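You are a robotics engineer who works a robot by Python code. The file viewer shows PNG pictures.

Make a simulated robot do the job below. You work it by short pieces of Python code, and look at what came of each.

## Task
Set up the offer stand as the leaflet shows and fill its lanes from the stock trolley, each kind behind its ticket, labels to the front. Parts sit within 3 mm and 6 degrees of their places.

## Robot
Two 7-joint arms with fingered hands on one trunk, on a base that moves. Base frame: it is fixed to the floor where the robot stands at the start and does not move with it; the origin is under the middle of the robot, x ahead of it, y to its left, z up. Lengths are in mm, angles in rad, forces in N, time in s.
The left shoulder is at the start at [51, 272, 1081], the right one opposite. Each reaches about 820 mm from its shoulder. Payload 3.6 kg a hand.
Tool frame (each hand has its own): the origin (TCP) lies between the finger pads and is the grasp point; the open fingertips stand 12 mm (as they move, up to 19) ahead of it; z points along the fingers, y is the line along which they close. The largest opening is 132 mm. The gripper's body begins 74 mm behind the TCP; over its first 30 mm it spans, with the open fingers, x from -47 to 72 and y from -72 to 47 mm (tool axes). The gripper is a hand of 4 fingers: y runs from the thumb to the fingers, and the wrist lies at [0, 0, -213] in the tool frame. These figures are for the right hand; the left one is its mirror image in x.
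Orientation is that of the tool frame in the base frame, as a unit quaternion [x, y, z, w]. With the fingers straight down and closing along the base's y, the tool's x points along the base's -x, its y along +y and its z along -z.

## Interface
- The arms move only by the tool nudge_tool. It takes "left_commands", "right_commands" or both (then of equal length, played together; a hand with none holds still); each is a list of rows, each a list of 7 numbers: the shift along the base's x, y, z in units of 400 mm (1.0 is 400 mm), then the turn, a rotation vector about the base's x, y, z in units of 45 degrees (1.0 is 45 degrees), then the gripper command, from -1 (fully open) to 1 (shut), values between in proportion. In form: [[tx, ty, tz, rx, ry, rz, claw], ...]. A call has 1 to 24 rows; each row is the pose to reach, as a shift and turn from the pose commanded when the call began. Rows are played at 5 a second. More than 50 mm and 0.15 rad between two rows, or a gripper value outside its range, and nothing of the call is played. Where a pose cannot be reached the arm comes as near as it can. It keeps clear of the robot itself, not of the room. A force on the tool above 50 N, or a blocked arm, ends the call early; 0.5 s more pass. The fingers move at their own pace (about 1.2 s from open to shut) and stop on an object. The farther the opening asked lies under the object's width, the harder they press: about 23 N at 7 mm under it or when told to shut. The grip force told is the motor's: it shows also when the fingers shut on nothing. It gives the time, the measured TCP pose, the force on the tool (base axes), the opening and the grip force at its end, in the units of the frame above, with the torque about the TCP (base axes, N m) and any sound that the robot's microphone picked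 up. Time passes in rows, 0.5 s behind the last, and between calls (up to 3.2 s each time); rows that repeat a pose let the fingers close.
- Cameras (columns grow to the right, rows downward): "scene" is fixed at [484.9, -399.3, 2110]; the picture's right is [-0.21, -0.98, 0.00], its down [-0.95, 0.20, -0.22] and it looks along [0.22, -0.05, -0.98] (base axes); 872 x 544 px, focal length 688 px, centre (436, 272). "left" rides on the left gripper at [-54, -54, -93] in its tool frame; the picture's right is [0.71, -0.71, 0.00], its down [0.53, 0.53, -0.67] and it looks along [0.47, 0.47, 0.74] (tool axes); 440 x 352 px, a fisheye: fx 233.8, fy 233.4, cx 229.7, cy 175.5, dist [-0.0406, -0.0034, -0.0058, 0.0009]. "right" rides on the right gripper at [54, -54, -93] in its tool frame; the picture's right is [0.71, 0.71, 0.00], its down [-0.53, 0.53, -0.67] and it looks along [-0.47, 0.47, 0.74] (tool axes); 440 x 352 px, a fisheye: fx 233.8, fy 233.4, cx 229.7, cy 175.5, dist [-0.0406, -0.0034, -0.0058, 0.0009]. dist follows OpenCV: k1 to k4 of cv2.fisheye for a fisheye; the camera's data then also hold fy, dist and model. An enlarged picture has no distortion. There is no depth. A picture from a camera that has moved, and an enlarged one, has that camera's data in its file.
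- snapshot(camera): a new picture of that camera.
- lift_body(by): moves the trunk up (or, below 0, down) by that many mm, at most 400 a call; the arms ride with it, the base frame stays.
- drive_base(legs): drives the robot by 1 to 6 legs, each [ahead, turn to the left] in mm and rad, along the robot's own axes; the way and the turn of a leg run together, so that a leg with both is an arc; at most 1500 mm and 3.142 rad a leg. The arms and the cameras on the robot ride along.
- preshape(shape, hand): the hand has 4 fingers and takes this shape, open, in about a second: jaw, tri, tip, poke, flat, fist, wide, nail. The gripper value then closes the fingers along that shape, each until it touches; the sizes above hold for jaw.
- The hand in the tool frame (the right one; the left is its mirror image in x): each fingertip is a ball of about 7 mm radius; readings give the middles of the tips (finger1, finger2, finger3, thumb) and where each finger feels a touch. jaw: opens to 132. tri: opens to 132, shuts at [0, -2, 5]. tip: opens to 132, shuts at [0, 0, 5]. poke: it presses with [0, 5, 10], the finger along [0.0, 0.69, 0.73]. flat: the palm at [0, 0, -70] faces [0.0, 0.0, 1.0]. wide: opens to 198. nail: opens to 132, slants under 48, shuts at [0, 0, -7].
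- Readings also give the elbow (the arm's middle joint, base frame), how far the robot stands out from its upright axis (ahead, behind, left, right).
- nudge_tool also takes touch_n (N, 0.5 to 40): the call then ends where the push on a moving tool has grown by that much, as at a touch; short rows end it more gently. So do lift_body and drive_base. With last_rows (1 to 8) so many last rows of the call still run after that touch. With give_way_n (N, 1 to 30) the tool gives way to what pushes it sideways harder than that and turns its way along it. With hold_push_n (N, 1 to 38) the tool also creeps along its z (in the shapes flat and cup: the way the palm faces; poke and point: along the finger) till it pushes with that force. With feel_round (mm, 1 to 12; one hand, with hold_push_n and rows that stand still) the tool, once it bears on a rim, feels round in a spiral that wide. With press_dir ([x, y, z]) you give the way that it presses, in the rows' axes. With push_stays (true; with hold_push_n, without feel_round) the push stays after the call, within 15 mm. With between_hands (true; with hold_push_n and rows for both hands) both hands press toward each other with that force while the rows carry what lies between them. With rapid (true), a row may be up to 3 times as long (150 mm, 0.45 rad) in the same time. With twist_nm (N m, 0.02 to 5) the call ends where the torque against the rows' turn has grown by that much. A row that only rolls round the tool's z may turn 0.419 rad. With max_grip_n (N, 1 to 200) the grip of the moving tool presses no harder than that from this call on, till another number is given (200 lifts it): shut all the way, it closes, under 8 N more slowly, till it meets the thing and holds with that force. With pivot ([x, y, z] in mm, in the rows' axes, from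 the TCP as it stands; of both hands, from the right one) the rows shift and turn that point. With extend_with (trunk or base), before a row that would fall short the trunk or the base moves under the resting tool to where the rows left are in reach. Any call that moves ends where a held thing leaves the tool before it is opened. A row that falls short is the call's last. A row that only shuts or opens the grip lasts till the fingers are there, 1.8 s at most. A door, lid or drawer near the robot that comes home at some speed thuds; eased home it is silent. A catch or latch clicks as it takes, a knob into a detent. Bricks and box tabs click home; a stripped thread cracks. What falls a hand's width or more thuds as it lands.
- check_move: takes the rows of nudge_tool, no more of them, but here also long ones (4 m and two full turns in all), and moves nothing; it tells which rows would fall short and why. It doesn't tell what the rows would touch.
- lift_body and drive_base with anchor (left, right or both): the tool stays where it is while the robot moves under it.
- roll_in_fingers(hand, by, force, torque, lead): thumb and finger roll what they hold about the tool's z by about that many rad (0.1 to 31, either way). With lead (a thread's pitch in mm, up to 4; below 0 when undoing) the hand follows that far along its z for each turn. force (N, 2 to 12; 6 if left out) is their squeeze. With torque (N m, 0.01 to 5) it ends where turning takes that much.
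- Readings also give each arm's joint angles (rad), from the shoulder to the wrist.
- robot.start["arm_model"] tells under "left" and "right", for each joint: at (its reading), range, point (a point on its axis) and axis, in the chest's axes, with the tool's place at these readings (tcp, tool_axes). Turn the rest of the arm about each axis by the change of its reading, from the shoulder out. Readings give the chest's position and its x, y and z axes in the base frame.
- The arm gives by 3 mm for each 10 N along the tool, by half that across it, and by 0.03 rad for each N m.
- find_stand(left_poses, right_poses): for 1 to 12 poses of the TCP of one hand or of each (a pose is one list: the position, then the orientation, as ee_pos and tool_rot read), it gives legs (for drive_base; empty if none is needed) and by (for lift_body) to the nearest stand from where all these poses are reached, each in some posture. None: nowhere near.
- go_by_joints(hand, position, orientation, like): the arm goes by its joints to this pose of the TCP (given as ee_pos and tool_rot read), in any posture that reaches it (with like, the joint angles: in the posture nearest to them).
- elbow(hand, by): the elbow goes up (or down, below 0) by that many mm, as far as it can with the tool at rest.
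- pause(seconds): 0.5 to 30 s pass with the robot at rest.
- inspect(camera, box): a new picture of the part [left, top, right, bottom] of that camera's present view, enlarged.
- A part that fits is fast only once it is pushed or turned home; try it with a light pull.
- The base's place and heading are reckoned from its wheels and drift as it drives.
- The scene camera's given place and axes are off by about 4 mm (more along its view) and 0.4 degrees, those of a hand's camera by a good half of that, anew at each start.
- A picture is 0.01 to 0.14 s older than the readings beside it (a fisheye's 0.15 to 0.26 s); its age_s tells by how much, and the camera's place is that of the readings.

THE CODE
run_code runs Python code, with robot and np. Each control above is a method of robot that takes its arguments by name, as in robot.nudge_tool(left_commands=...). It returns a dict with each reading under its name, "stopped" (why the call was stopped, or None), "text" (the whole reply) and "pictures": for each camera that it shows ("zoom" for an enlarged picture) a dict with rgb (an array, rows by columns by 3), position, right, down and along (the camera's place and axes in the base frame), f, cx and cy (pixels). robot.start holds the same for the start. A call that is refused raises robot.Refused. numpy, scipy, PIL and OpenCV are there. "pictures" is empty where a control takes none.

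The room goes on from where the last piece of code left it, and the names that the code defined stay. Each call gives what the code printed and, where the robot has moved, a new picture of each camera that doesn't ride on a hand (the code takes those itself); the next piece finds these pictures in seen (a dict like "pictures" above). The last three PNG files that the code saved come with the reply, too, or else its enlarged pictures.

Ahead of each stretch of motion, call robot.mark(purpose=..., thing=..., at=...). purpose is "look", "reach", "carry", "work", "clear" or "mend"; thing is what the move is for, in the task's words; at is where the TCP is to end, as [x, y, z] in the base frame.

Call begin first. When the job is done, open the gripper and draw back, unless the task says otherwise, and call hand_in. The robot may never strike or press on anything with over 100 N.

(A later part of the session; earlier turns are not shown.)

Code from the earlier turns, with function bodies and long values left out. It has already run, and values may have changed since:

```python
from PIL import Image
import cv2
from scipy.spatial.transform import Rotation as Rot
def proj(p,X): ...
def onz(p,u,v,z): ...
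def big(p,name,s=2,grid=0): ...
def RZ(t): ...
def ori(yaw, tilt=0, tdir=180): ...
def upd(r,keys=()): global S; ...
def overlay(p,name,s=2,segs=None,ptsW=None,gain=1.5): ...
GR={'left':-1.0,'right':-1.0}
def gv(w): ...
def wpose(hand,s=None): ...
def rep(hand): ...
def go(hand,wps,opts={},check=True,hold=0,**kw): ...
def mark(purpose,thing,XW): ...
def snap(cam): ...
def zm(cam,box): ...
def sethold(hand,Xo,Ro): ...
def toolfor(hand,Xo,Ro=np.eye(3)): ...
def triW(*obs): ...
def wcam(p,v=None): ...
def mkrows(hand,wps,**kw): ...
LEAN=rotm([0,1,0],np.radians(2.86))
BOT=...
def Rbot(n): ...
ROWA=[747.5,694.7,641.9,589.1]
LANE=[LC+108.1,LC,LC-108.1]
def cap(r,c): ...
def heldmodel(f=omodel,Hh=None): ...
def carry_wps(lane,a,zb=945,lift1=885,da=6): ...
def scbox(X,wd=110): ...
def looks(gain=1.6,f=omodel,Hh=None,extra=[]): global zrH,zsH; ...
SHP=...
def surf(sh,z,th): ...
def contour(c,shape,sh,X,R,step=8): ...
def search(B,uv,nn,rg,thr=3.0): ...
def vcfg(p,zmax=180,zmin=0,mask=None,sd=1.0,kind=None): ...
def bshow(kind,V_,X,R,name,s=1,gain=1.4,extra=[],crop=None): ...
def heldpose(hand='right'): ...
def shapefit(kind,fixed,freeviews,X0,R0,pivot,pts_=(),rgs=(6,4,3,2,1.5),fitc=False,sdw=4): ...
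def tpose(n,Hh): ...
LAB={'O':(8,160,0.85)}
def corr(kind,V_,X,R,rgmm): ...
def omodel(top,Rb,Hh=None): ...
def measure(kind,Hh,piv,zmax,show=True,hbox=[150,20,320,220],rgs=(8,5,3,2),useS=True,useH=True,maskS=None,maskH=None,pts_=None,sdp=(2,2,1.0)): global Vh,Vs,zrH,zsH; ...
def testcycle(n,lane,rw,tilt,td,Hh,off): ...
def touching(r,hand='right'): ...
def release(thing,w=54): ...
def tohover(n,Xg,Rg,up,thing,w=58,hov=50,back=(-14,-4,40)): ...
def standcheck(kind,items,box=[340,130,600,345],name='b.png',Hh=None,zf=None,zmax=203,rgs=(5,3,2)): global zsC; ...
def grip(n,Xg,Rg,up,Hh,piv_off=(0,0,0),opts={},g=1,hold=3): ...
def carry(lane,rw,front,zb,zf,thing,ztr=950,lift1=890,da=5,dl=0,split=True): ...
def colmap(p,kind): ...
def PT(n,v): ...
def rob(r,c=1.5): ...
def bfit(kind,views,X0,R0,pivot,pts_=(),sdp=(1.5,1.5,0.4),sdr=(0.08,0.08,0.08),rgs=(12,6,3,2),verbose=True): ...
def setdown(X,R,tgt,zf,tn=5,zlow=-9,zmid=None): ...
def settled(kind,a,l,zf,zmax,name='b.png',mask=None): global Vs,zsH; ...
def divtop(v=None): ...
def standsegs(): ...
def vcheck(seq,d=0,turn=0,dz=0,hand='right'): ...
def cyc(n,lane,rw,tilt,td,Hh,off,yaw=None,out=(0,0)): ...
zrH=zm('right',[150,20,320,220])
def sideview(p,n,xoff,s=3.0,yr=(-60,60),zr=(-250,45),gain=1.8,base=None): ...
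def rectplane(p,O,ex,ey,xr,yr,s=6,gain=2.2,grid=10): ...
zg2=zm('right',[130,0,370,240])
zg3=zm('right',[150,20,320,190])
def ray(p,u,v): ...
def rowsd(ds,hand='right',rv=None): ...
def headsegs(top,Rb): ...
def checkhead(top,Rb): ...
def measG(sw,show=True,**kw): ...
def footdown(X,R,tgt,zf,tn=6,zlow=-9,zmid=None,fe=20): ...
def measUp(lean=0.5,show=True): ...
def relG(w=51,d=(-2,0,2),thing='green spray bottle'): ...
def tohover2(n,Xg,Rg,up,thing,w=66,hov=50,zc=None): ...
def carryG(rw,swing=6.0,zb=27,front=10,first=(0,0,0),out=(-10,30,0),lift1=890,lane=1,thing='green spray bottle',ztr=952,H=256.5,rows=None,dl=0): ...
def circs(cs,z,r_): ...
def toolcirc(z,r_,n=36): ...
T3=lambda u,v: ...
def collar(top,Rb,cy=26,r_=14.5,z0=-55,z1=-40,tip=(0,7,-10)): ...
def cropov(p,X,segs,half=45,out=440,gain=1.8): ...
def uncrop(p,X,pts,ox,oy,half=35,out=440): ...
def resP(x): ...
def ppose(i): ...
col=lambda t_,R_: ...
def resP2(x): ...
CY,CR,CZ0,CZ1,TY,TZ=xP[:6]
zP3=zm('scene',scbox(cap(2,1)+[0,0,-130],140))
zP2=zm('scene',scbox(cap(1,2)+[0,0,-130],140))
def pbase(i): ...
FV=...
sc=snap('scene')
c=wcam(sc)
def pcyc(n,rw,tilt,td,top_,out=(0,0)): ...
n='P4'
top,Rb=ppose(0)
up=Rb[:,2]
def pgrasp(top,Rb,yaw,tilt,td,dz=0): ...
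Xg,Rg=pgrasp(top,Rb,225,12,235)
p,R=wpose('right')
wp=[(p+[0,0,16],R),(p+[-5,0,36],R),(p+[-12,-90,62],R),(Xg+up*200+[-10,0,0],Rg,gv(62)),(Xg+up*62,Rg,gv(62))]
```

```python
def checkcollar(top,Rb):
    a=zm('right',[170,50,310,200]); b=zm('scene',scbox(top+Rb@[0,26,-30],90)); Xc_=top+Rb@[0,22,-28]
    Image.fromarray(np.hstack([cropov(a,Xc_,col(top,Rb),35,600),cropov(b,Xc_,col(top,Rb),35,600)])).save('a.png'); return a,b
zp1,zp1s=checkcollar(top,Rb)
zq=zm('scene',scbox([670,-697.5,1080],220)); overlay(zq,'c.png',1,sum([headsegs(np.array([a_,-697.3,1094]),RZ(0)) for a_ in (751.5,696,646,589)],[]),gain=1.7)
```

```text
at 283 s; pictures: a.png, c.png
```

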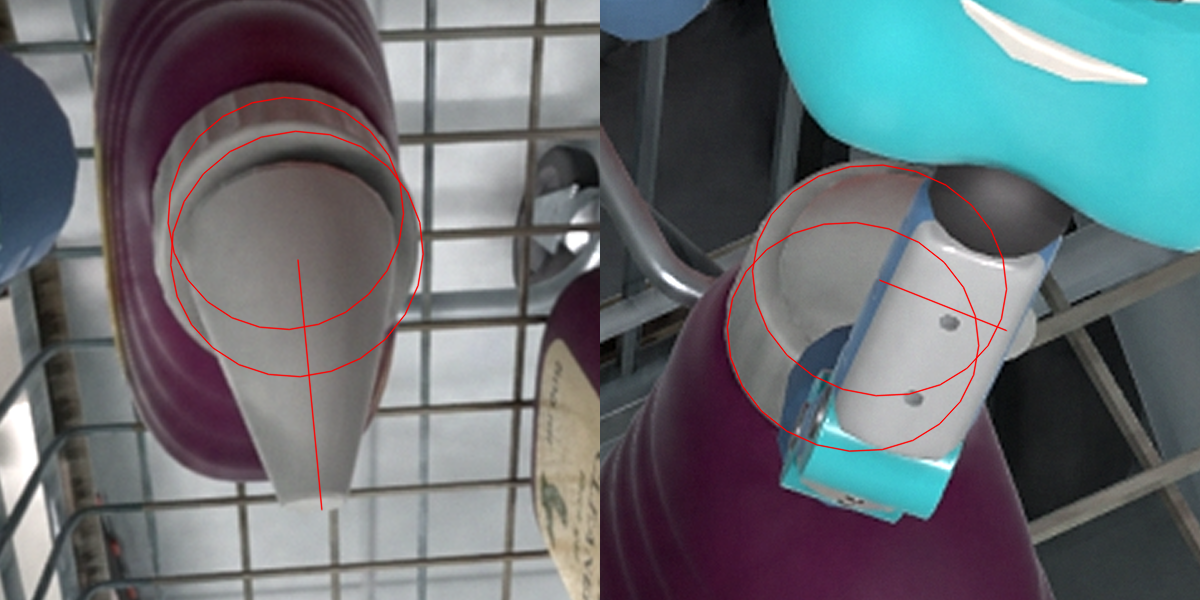

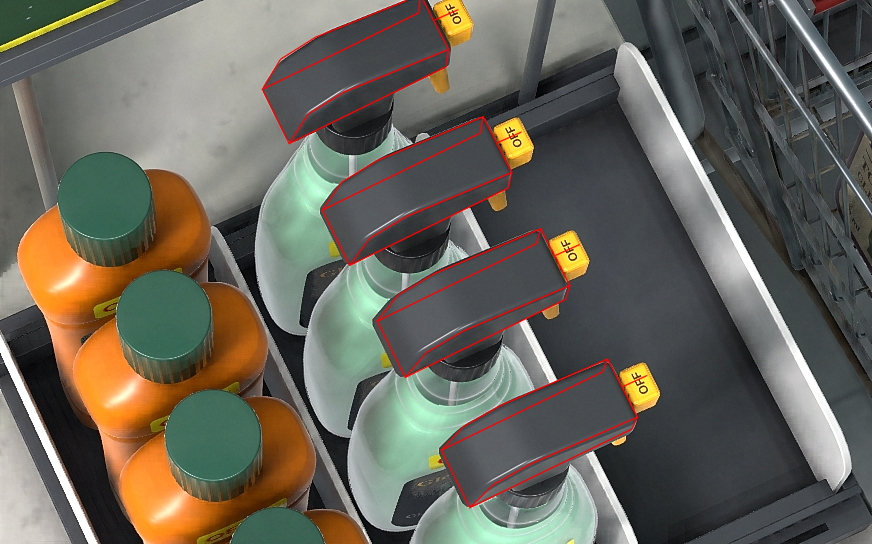

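```python
CZ0-=2; CZ1-=2; TZ-=1.5
top=top+[0.5,1.2,0]
Xg,Rg=pgrasp(top,Rb,225,12,235)
r=grip(n,Xg,Rg,up,240)
sethold('right',top-Rb[:,2]*240,Rb)
pivP=np.array([0,CY,240+(CZ0+CZ1)/2])
```

```text
right W [  753.  -1041.5   786.1] yaw 134.66 zaxis [ 120. -126. -985.] F [0.3 0.2 0.2] M [  0.   0. -10.] w 61.2 gf 0.1 t 284.7
right W [  751.9 -1041.6   784.7] yaw 134.78 zaxis [ 119. -121. -985.] F [1.7 0.8 1.8] M [117. 135. -50.] w 25.6 gf 22.4 t 288.5
   left_mean force: [0.04, -0.04, 0.01]
   right_mean force: [0.08, 0.59, 0.5]
   right_touch: [[13.6, 0.4, 3.8], [-0.1, 17.4, 5.4], [-17.7, 2.0, 6.9], [0.5, -13.5, 3.6]]
at 288 s; pictures: scene
```

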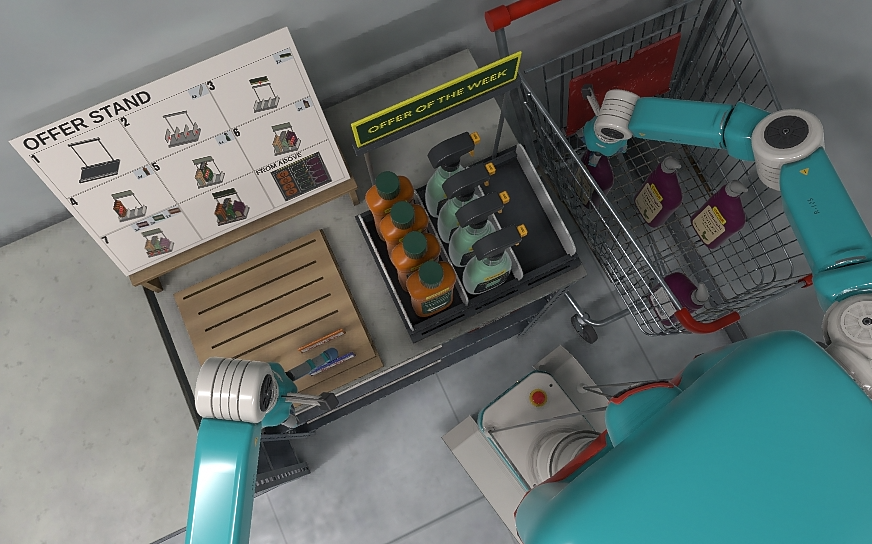

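```python
def measP(show=True,rgs=(6,4,3,2),hbox=[140,10,330,200],**kw):
    return measure('P',240,pivP,170,hbox=hbox,rgs=rgs,sdp=(1.5,1.5,1),show=show,**kw)
X1,R1_=measP()
zp2,zp2s=zrH,zsH
```

```text
pred [  716.6 -1042.1   582.3] [ -2.9  -0.  -90.2]
base [  715.8 -1043.    582.2] rpy [-2.8, 0.2, -89.0] grip shift [-1.1 -1.  -0. ] n [8, 77] med res 0.30
at 288 s; pictures: a.png, b.png
```

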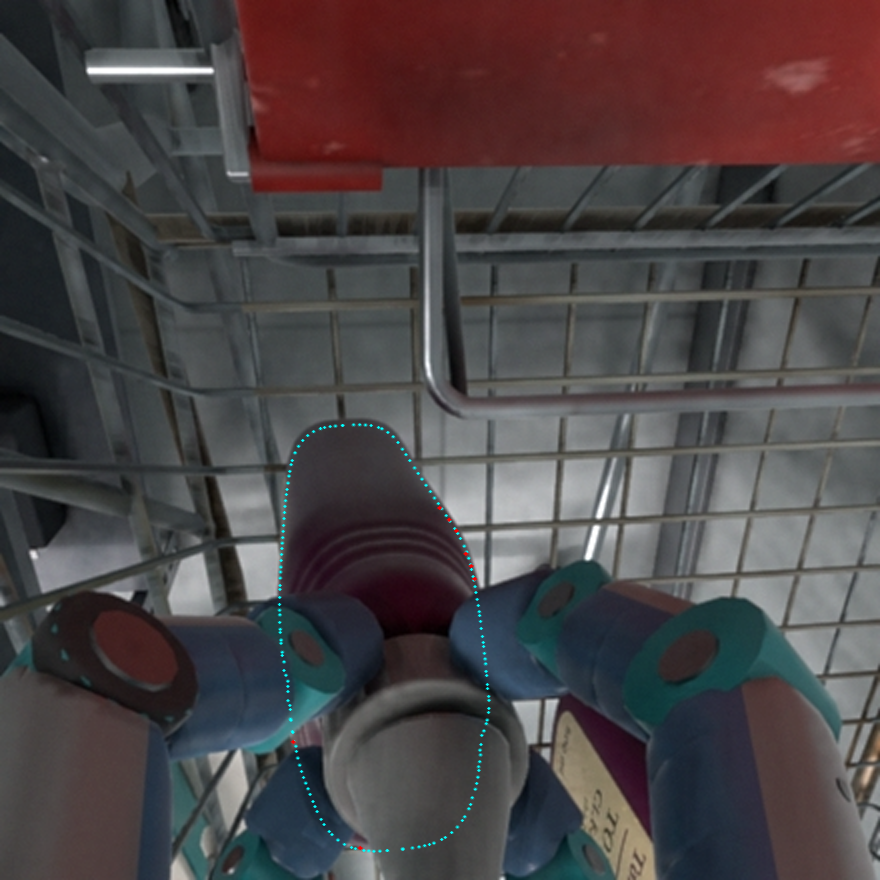

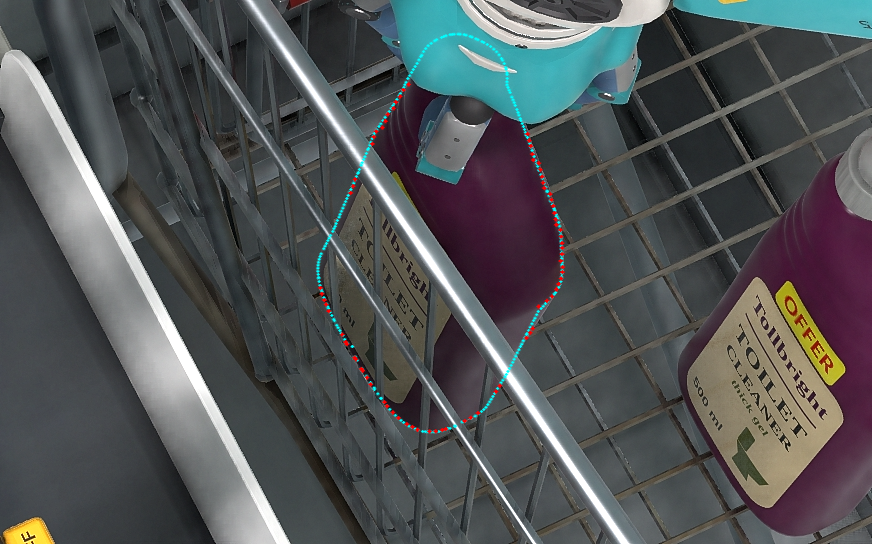

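```python
print(triW((zp2,438/2,400/2),(zg3,268/2,90/2),(zg2,178/1.6,212/1.6)))
print(triW((zp2,432/2,170/2),(zg2,152/1.6,90/1.6)))
```

```text
(array([  786.3, -1058.7,   697.3]), [0.4, 1.8, 1.4])
(array([  826.9, -1056.7,   700.5]), [0.2, 0.2])
at 288 s; pictures: none, as the robot has not moved
```

```python
X,Ro=heldpose(); u=LEAN[:,2]; f=np.array([-35,0,0.])
mark('carry','purple bottle',toolfor('right',[ROWA[0],LANE[2],853.5])[0])
A0=X+u*14+f*0.3; A0b=X+u*45+f; A1=X+u*((890-X[2])/u[2])+f; A2=X+u*((958-X[2])/u[2])+[-42,30,0]
w=[toolfor('right',A0,Ro),toolfor('right',A0b,Ro),toolfor('right',A1,Ro),toolfor('right',A2,Ro),toolfor('right',[ROWA[0]-50,LANE[2]-28,945])]
print(len(mkrows('right',w,step=45,rstep=0.14,blend=30)))
r=go('right',w,step=45,rstep=0.14,blend=30)
```

```text
21
right W [ 697.9 -810.  1149.8] yaw -134.94 zaxis [ 121.  175. -977.] F [-0.4 -0.5 -6.3] M [66. 14.  0.] w 25.9 gf 22.8 t 293.9
   right_touch: [[12.9, 1.1, 3.9], [0.6, 16.4, 5.1], [-16.6, 0.9, 5.3], [0.4, -12.4, 3.8]]
at 294 s; pictures: scene
```

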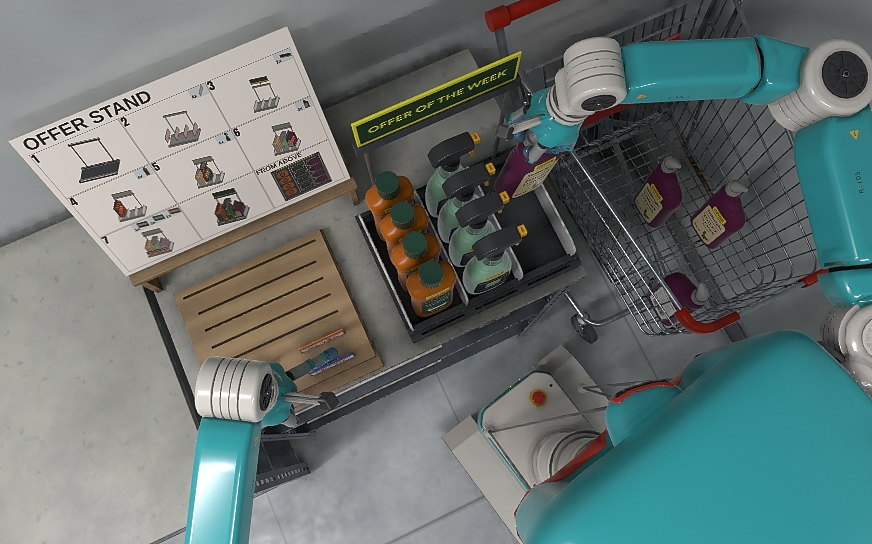

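```python
def swingP(rx,ry,rz=0):
    X,R=heldpose(); P0=X+R@pivP; R0=Rot.from_euler('xyz',[rx,ry,rz],degrees=True).as_matrix(); sethold('right',P0-R0@pivP,R0)
swingP(6,-2.5)
X1,R1_=measP(rgs=(12,8,5,3,2))
zp3,zp3s=zrH,zsH
```

```text
pred [ 707.3 -814.   944.4] [ 6.  -2.5 -0. ]
base [ 704.  -813.4  944.3] rpy [6.2, -1.3, 2.3] grip shift [ 0.7 -0.3  0. ] n [24, 60] med res 0.44
at 295 s; pictures: a.png, b.png
```

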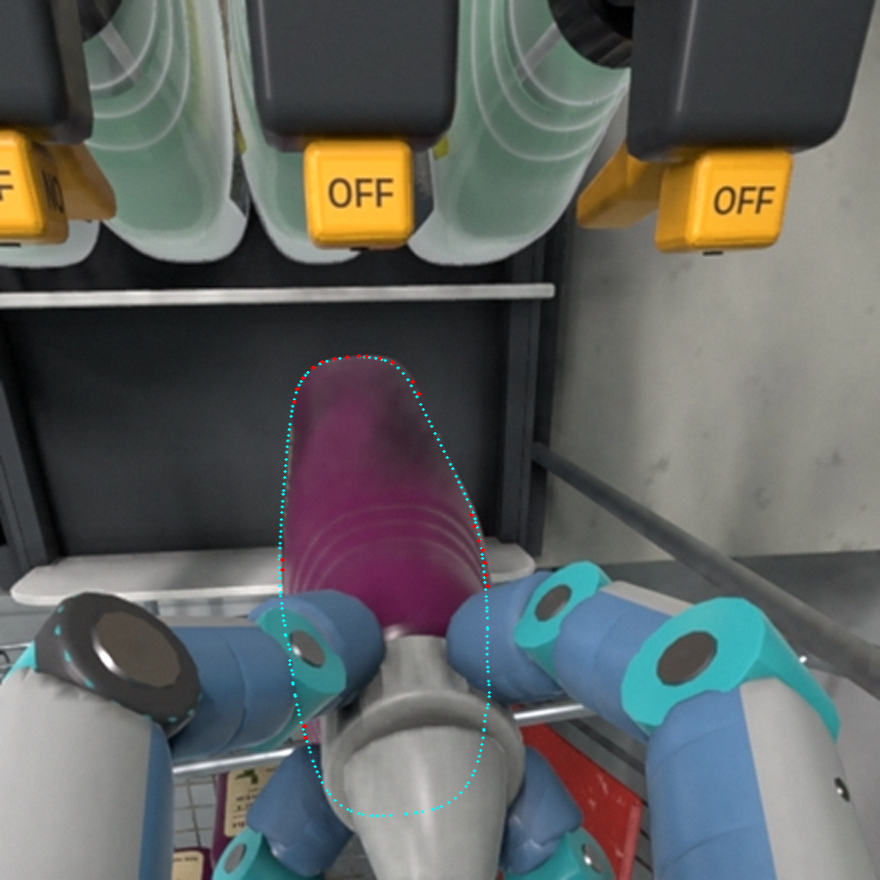

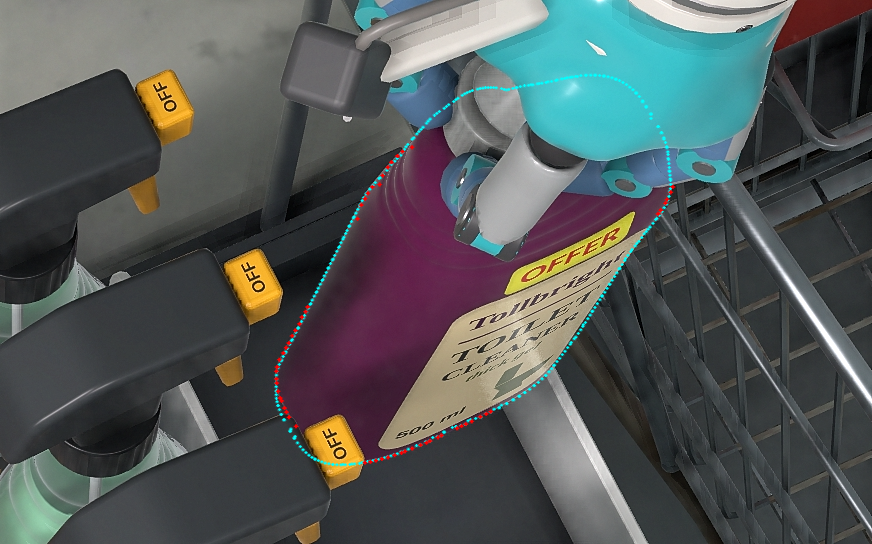

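```python
sethold('right',X1,R1_)
def poseP(a,l,z,rx,ry=0,rz=0): return toolfor('right',[a,l,z],Rot.from_euler('xyz',[rx,ry,rz],degrees=True).as_matrix())
# expect a further ~1.9 deg of sag when it is upright: aim the rigid model 1.9 deg past
r=go('right',[poseP(735,LANE[2]-6.5,934,1.0-1.9,-1.0)],step=12,rstep=0.04)
```

```text
right W [ 731.3 -782.3 1138.4] yaw -137.15 zaxis [ 119.   51. -992.] F [-0.7 -0.3 -6.3] M [141.  26. -30.] w 24.6 gf 22.5 t 296.4
   right_touch: [[13.3, 1.2, 4.9], [-0.1, 16.1, 4.5], [-17.1, 0.9, 4.7], [0.4, -13.4, 5.6]]
at 296 s; pictures: scene
```

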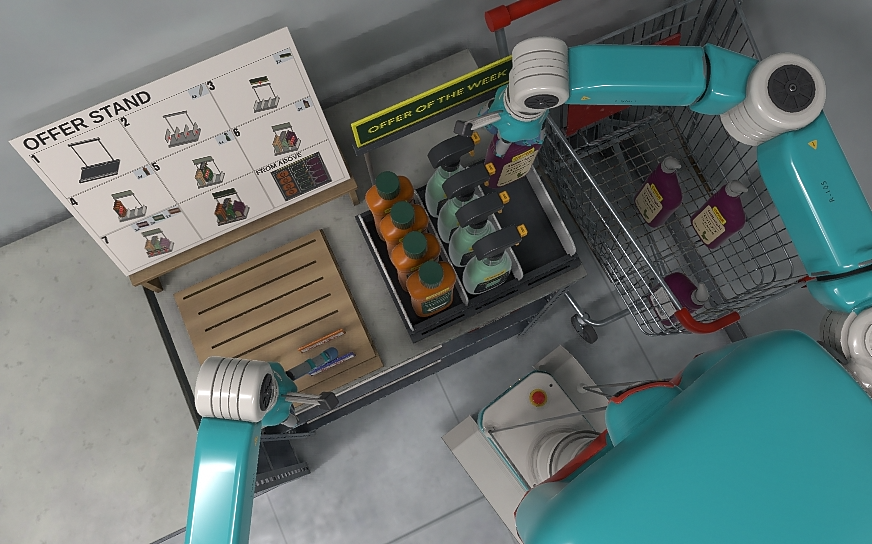

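```python
swingP(1,-1)
X1,R1_=measP(rgs=(8,5,3,2))
zp4,zp4s=zrH,zsH
```

```text
pred [ 736.  -804.6  934. ] [ 1. -1. -0.]
base [ 734.2 -806.3  933.7] rpy [0.8, -0.6, 0.4] grip shift [-0.6 -1.1 -0.3] n [22, 91] med res 0.50
at 297 s; pictures: a.png, b.png
```

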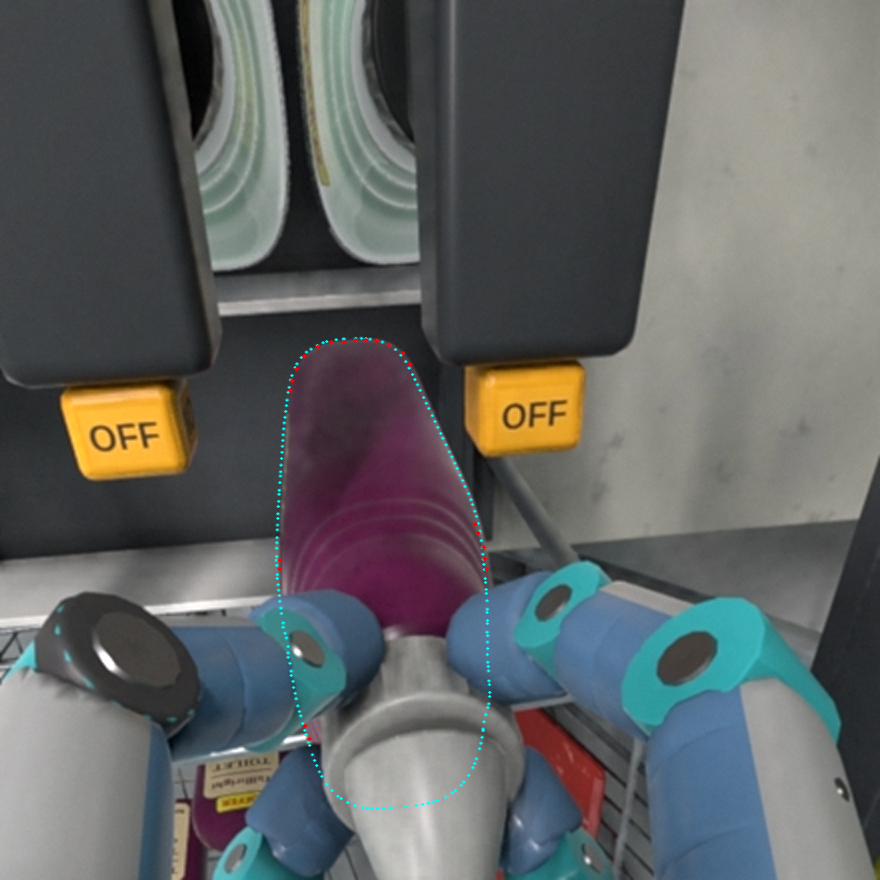

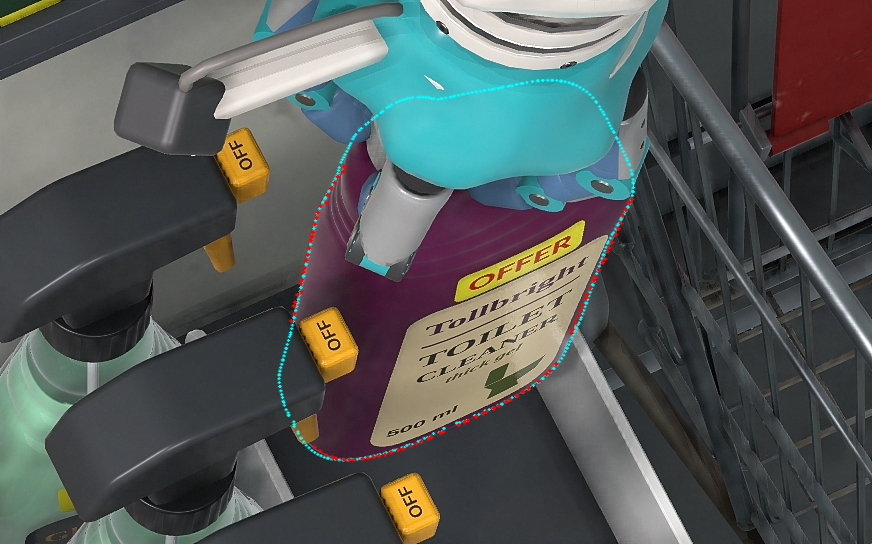

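```python
ds=[[4,-1.5,-4],[8.5,-2.5,-11],[11,-2.8,-19],[11.5,-2.8,-28],[11.5,-2.8,-37],[11.5,-2.8,-46],[11.5,-2.5,-55],[12,-1.5,-63],[12.5,0,-69],[12.5,0.5,-72],[12.5,0.5,-72]]
r=upd(robot.nudge_tool(right_commands=rowsd(ds),touch_n=3)); rep('right')
```

```text
right W [ 742.9 -782.  1064.8] yaw -137.15 zaxis [ 119.   51. -992.] F [ 0.3  0.  -6. ] M [141.  26.  30.] w 24.3 gf 22.8 t 300.5
   right_touch: [[14.1, 0.6, 4.0], [0.4, 16.2, 5.3], [-16.0, 1.0, 4.8], [0.8, -13.0, 4.2]]
at 301 s; pictures: scene
```

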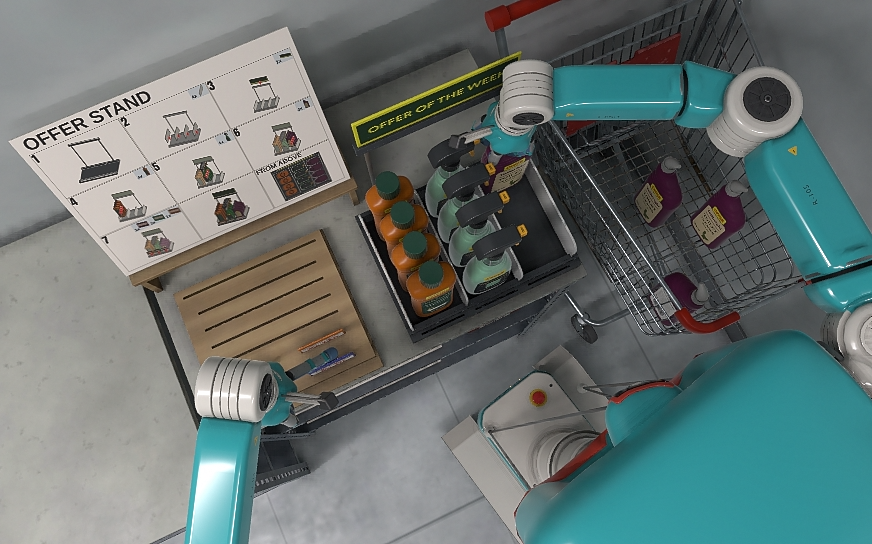

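```python
swingP(0.8,-0.6)
X1,R1_=measP(rgs=(5,3,2))
zp5,zp5s=zrH,zsH
```

```text
pred [ 746.3 -805.1  860.5] [ 0.8 -0.6  0. ]
base [ 748.4 -809.3  860.9] rpy [-0.4, -0.9, 0.8] grip shift [ 0.5 -0.3 -0.1] n [12, 51] med res 0.42
at 301 s; pictures: a.png, b.png
```

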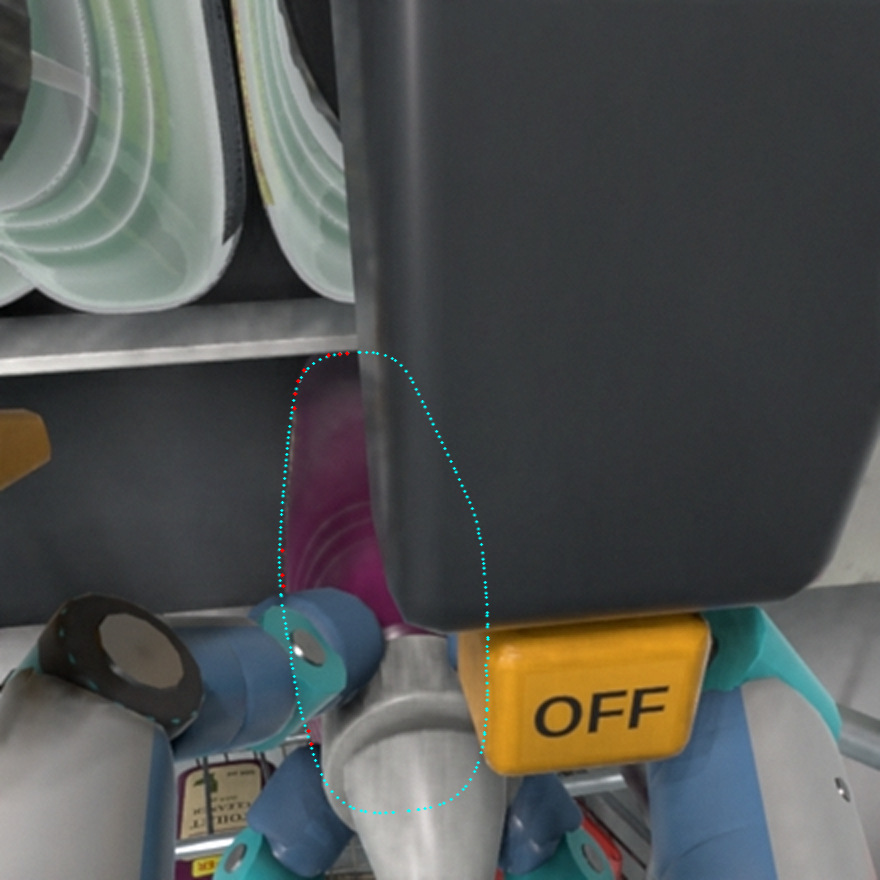

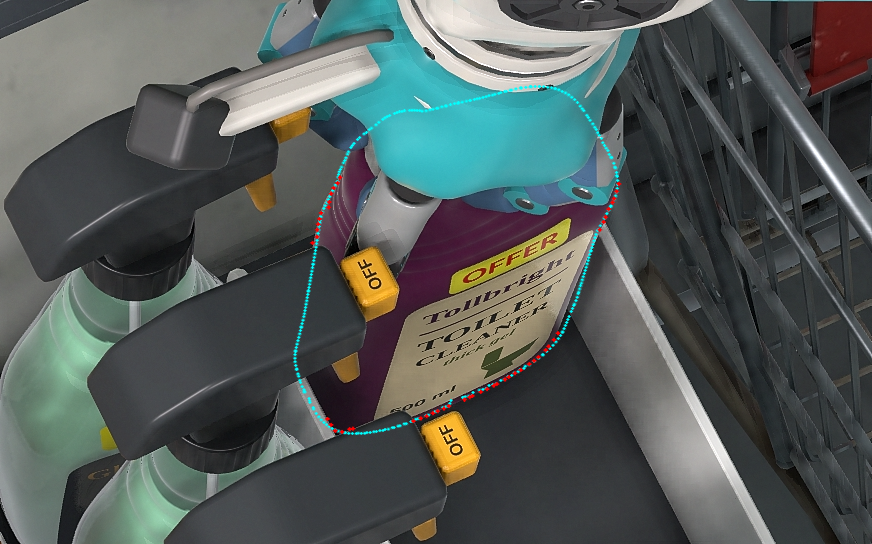

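```python
def labelimg(p,X,R,xr=(-28,28),zr=(35,128),s=4):
    xs=np.arange(xr[0],xr[1],1/s); zs=np.arange(zr[1],zr[0],-1/s); XX,ZZ=np.meshgrid(xs,zs)
    P=X+np.stack([-25*(1-np.abs(XX/45.5)**3.1)**(1/3.1),-XX,ZZ],-1).reshape(-1,3)@R.T; uv=proj(wcam(p),P).reshape(XX.shape+(2,)).astype(np.float32)
    g=cv2.GaussianBlur(np.asarray(p['rgb']).astype(np.float32)[...,1],(0,0),1.0)
    im=cv2.remap(g,uv[...,0],uv[...,1],cv2.INTER_LINEAR); return im-cv2.GaussianBlur(im,(0,0),16)
def labelfit(p,X,R,T,rg=6,yaw=True,**kw):
    def sc_(x):
        im=labelimg(p,X+[x[0],x[1],0],RZ(np.radians(x[2]))@R,**kw); return -np.sum(im*T)/np.sqrt(np.sum(im*im)*np.sum(T*T))
    best=min((sc_([da,dl,0]),da,dl) for da in np.arange(-rg,rg+.1,0.5) for dl in np.arange(-rg,rg+.1,1))
    from scipy.optimize import minimize
    o=minimize(sc_,[best[1],best[2],0],method='Nelder-Mead',options=dict(xatol=0.02,fatol=1e-4,initial_simplex=np.array([best[1],best[2],0])+np.vstack([np.zeros(3),np.eye(3)*0.5])))
    print('label fit',X+[o.x[0],o.x[1],0],'dyaw %.1f ncc %.2f'%(o.x[2],-o.fun)); return X+[o.x[0],o.x[1],0],RZ(np.radians(o.x[2]))@R
X4=np.array([734.2,-806.3,933.7]); R4_=Rot.from_euler('xyz',[0.8,-0.6,0.4],degrees=True).as_matrix()
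TP=labelimg(zp4s,X4,R4_)
Xl,Rl=labelfit(zp5s,np.array([746.5,-806,860.3]),R4_,TP)
a_=labelimg(zp5s,Xl,Rl); Image.fromarray(np.clip(np.hstack([TP,a_])*2+128,0,255).astype(np.uint8)).resize((896,744)).save('a.png')
```

```text
label fit [ 748.  -806.9  860.3] dyaw 0.1 ncc 0.95
at 301 s; pictures: a.png
```

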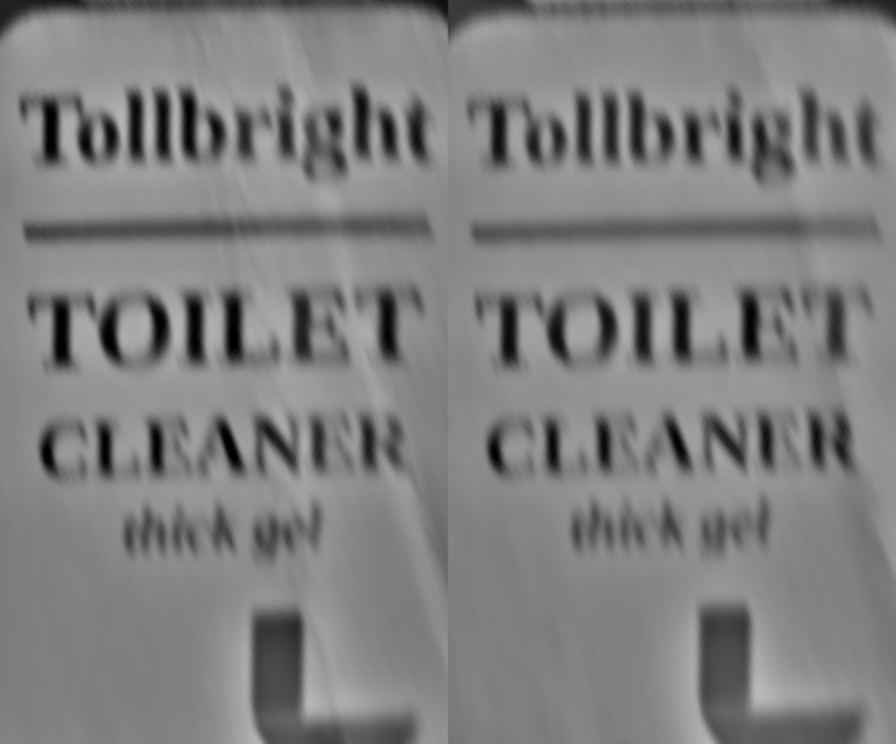

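```python
r=upd(robot.nudge_tool(right_commands=rowsd([[-0.7,1.3,-1.5],[-0.7,1.3,-4],[-0.7,1.3,-6.5],[-0.7,1.3,-9],[-0.7,1.3,-11.5],[-0.7,1.3,-14]]),touch_n=6)); rep('right')
```

```text
STOPPED: stopped in row 6 (right hand): the force on the tool changed by as much as was asked; the commanded pose now lies on the row's line, as far along as the tool got
right W [ 742.9 -780.9 1059.4] yaw -137.32 zaxis [ 122.   47. -991.] F [-0.9  1.  -3.5] M [88. 60.  0.] w 25.1 gf 22.8 t 302.4
   right_touch: [[13.6, 0.9, 4.0], [-0.1, 17.4, 4.4], [-16.1, 1.3, 3.3], [-0.8, -12.9, 5.3]]
at 302 s; pictures: scene
```

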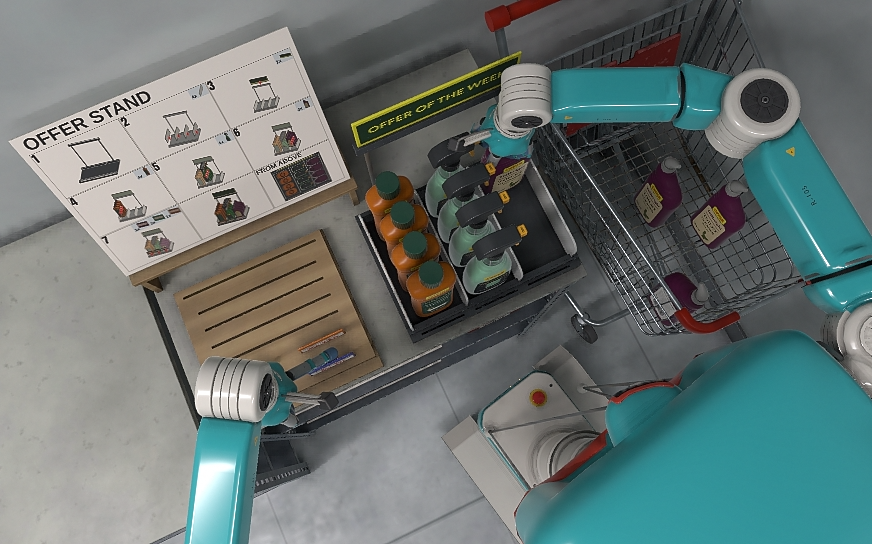

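```python
def labelnow(a,l,z,R=np.eye(3),**kw):
    global zsH
    zsH=zm('scene',scbox([a,l,z+70],150)); return labelfit(zsH,np.array([a,l,z],float),R,TP,**kw)
p,R=wpose('right'); zb=p[2]-(1064.8-860.3); print(zb)
Xl,Rl=labelnow(747.5,-805.6,zb,R4_)
big(snap('right'),'a.png')
```

```text
854.9000000000001
label fit [ 747.  -805.7  854.9] dyaw 0.3 ncc 0.94
at 302 s; pictures: a.png
```

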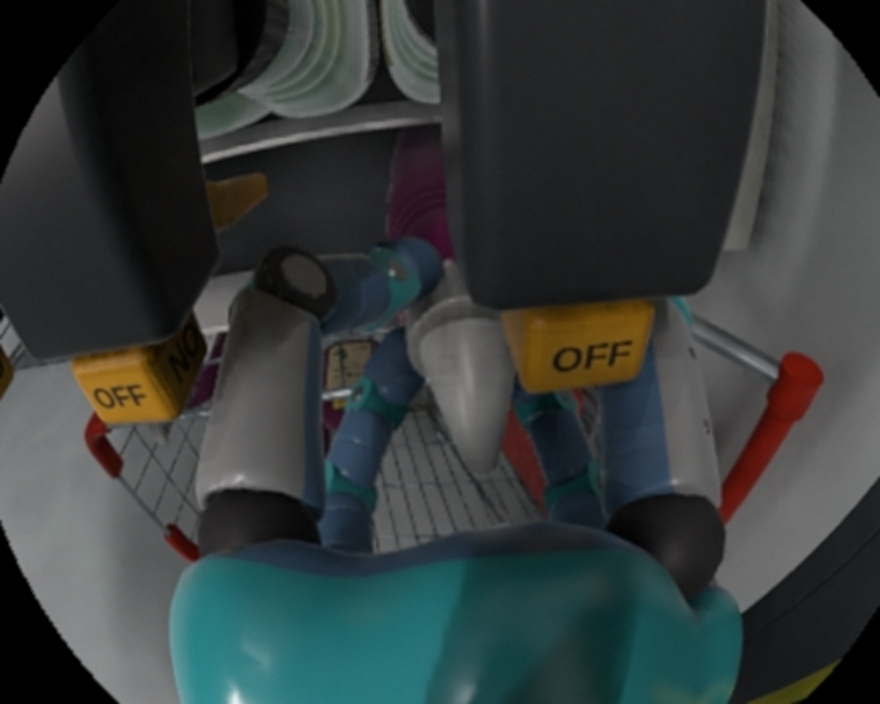

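```python
def relP(w=42,da=1.0):
    p,R=wpose('right'); mark('clear','purple bottle',p+[-15,-30,60])
    r=upd(robot.nudge_tool(right_commands=[rw[:6]+[gv(w)] for rw in rowsd([[0,0,-0.5],[da*0.6,-2,-0.7],[da,-3.5,-0.7]])])); GR['right']=gv(w); rep('right')
    assert not touching(r),r['right_touch']
r=relP()
def tohoverP(Xg,Rg,up,w=62,hov=62,mid=None):
    p,R=wpose('right'); mark('reach','purple bottle',Xg)
    r=upd(robot.nudge_tool(right_commands=rowsd([[0,-2.5,7],[-1.5,-8,17],[-5,-16,31],[-12,-28,48]]))); rep('right')
    p,R=wpose('right')
    wp=[(p+[-25,-60,15],R),(Xg+up*200+[0,10,0],Rg,gv(w)),(Xg+up*hov,Rg,gv(w))]
    return go('right',wp,step=47,rstep=0.14,blend=40)
n='P3'; top,Rb=ppose(1); top=top+[0.3,0.5,0]; up=Rb[:,2]
Xg,Rg=pgrasp(top,Rb,225,10,270)
r=tohoverP(Xg,Rg,up)
```

```text
right W [ 743.5 -784.4 1056.9] yaw -137.33 zaxis [ 122.   46. -991.] F [ 0.1 -1.3 -0.5] M [ 17. -15.  40.] w 44.1 gf 0.1 t 304.3
   right_touch: [-, -, -, [3.1, -53.1, -52.0]]
Traceback (most recent call last):
  File "code195", line 5, in <module>
    r=relP()
  File "code195", line 4, in relP
    assert not touching(r),r['right_touch']
           ^^^^^^^^^^^^^^^
AssertionError: [None, None, None, [3.1, -53.1, -52.0]]
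at 304 s; pictures: scene
```

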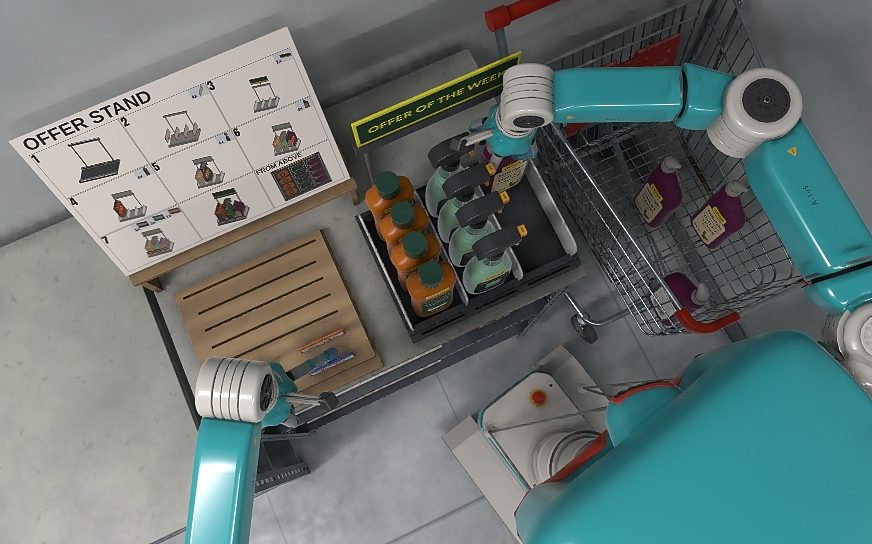

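```python
zp6,zp6s=checkcollar(top,Rb)
Xl,Rl=labelnow(747.3,-805.6,854.9)
zq=zm('scene',scbox([690,-740,1040],220)); overlay(zq,'c.png',1,sum([headsegs(np.array([a_,-697.3,1094]),RZ(0)) for a_ in (751.5,696,646,589)],[])+col(Xl+[0,0,240],Rl),gain=1.7)
zq2=zm('scene',scbox(Xl+[0,26,205],60)); overlay(zq2,'b.png',1,col(Xl+[0,0,240],Rl),gain=1.5)
```

```text
label fit [ 747.9 -806.   854.9] dyaw 0.5 ncc 0.91
at 304 s; pictures: a.png, c.png, b.png
```

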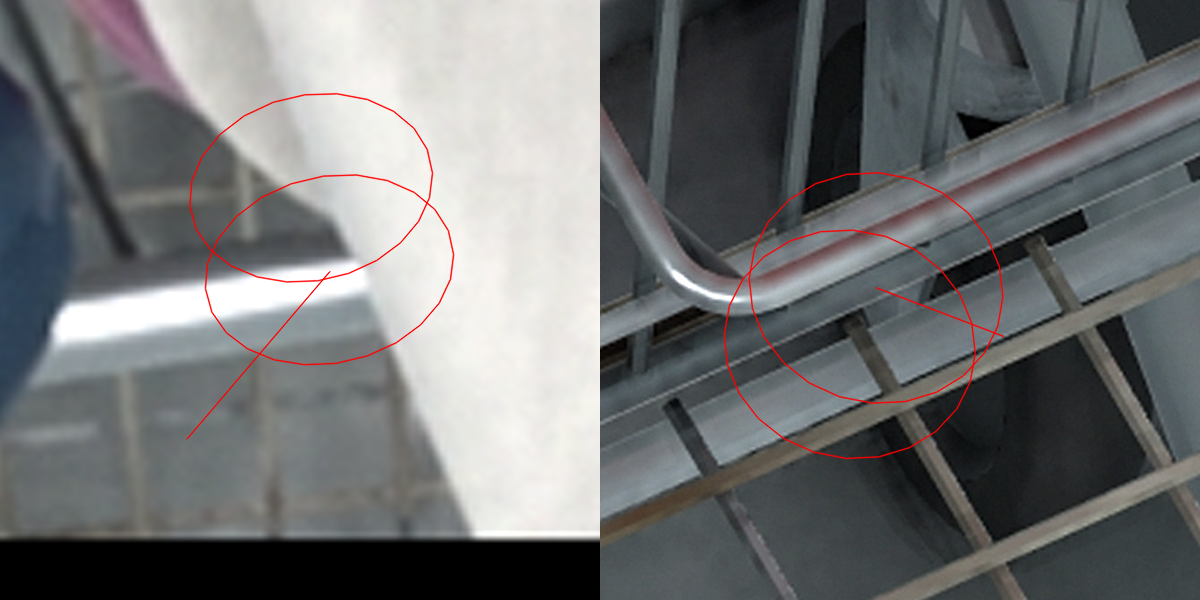

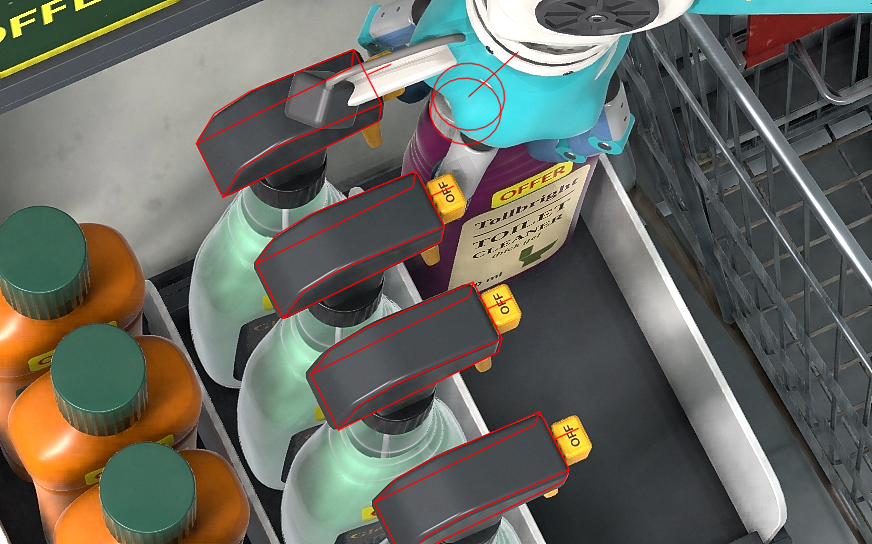

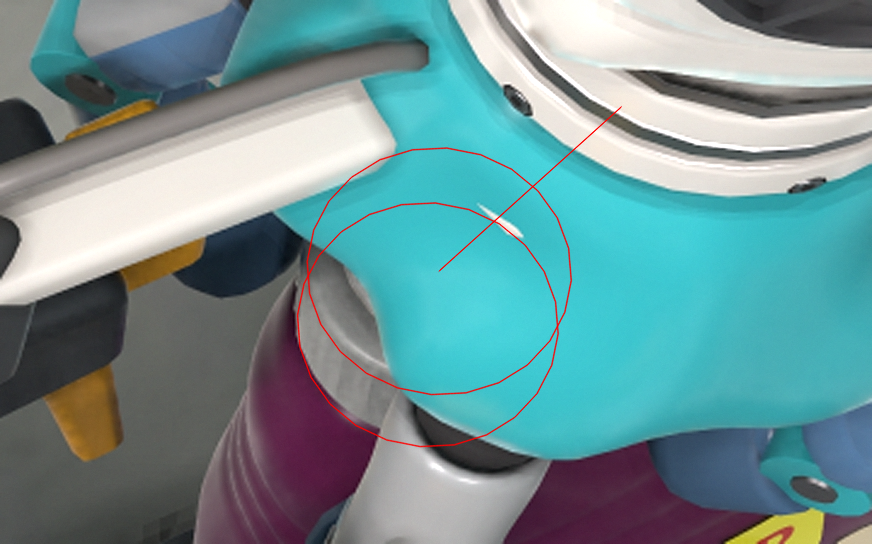

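```python
def tohoverP(Xg,Rg,up,w=62,hov=62,da=3.5,viaz=200):
    mark('clear','purple bottle',wpose('right')[0]+[-12,-34,50])
    r=upd(robot.nudge_tool(right_commands=rowsd([[da*0.7,-3,1],[da,-7,5],[da,-12,11],[da-1.5,-17,19],[da-5.5,-23,32],[da-15,-34,50]]))); rep('right')
    p,R=wpose('right'); mark('reach','purple bottle',Xg)
    wp=[(p+[-25,-60,15],R),(Xg+up*viaz+[0,10,0],Rg,gv(w)),(Xg+up*hov,Rg,gv(w))]
    return go('right',wp,step=47,rstep=0.14,blend=40)
n='P3'; top,Rb=ppose(1); top=top+[0.3,0.5,0]; up=Rb[:,2]
Xg,Rg=pgrasp(top,Rb,225,12,270)
r=tohoverP(Xg,Rg,up)
```

```text
right W [ 730.9 -817.9 1107.5] yaw -137.33 zaxis [ 122.   46. -991.] F [-0.5 -0.2 -0.9] M [ 19.  -5. -20.] w 43.0 gf 0.0 t 306.2
right W [  655.4 -1151.1   853.3] yaw 136.00 zaxis [ 161.    1. -987.] F [-0.4 -0.3  0.4] M [-17.  15.  10.] w 62.0 gf 0.1 t 310.4
at 310 s; pictures: scene
```

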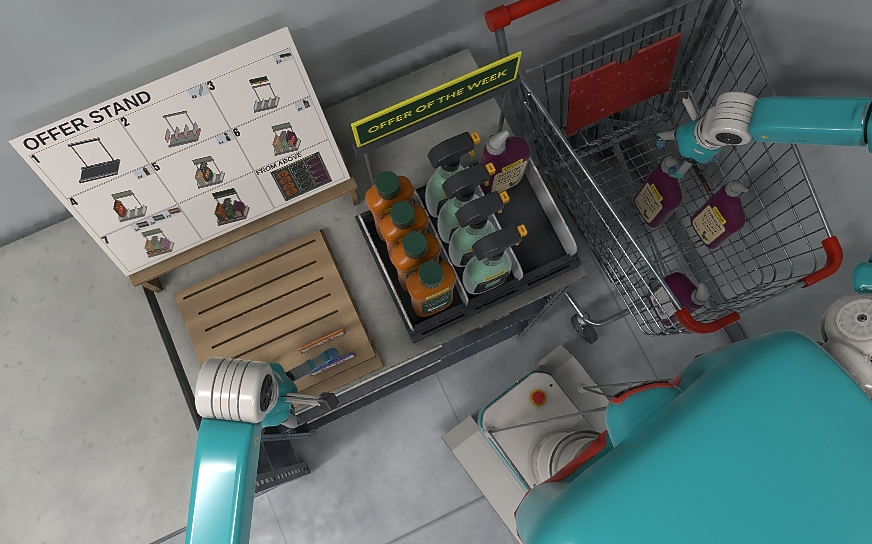

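```python
zp6,zp6s=checkcollar(top,Rb)
Xl,Rl=labelnow(747.3,-805.6,854.9)
zq=zm('scene',scbox([690,-740,1040],220)); overlay(zq,'c.png',1,sum([headsegs(np.array([a_,-697.3,1094]),RZ(0)) for a_ in (751.5,696,646,589)],[])+col(Xl+[0,0,240],Rl),gain=1.7)
zq2=zm('scene',scbox(Xl+[0,26,205],60)); overlay(zq2,'b.png',1,col(Xl+[0,0,240],Rl),gain=1.5)
```

```text
label fit [ 747.9 -805.9  854.9] dyaw 0.5 ncc 0.91
at 310 s; pictures: a.png, c.png, b.png
```

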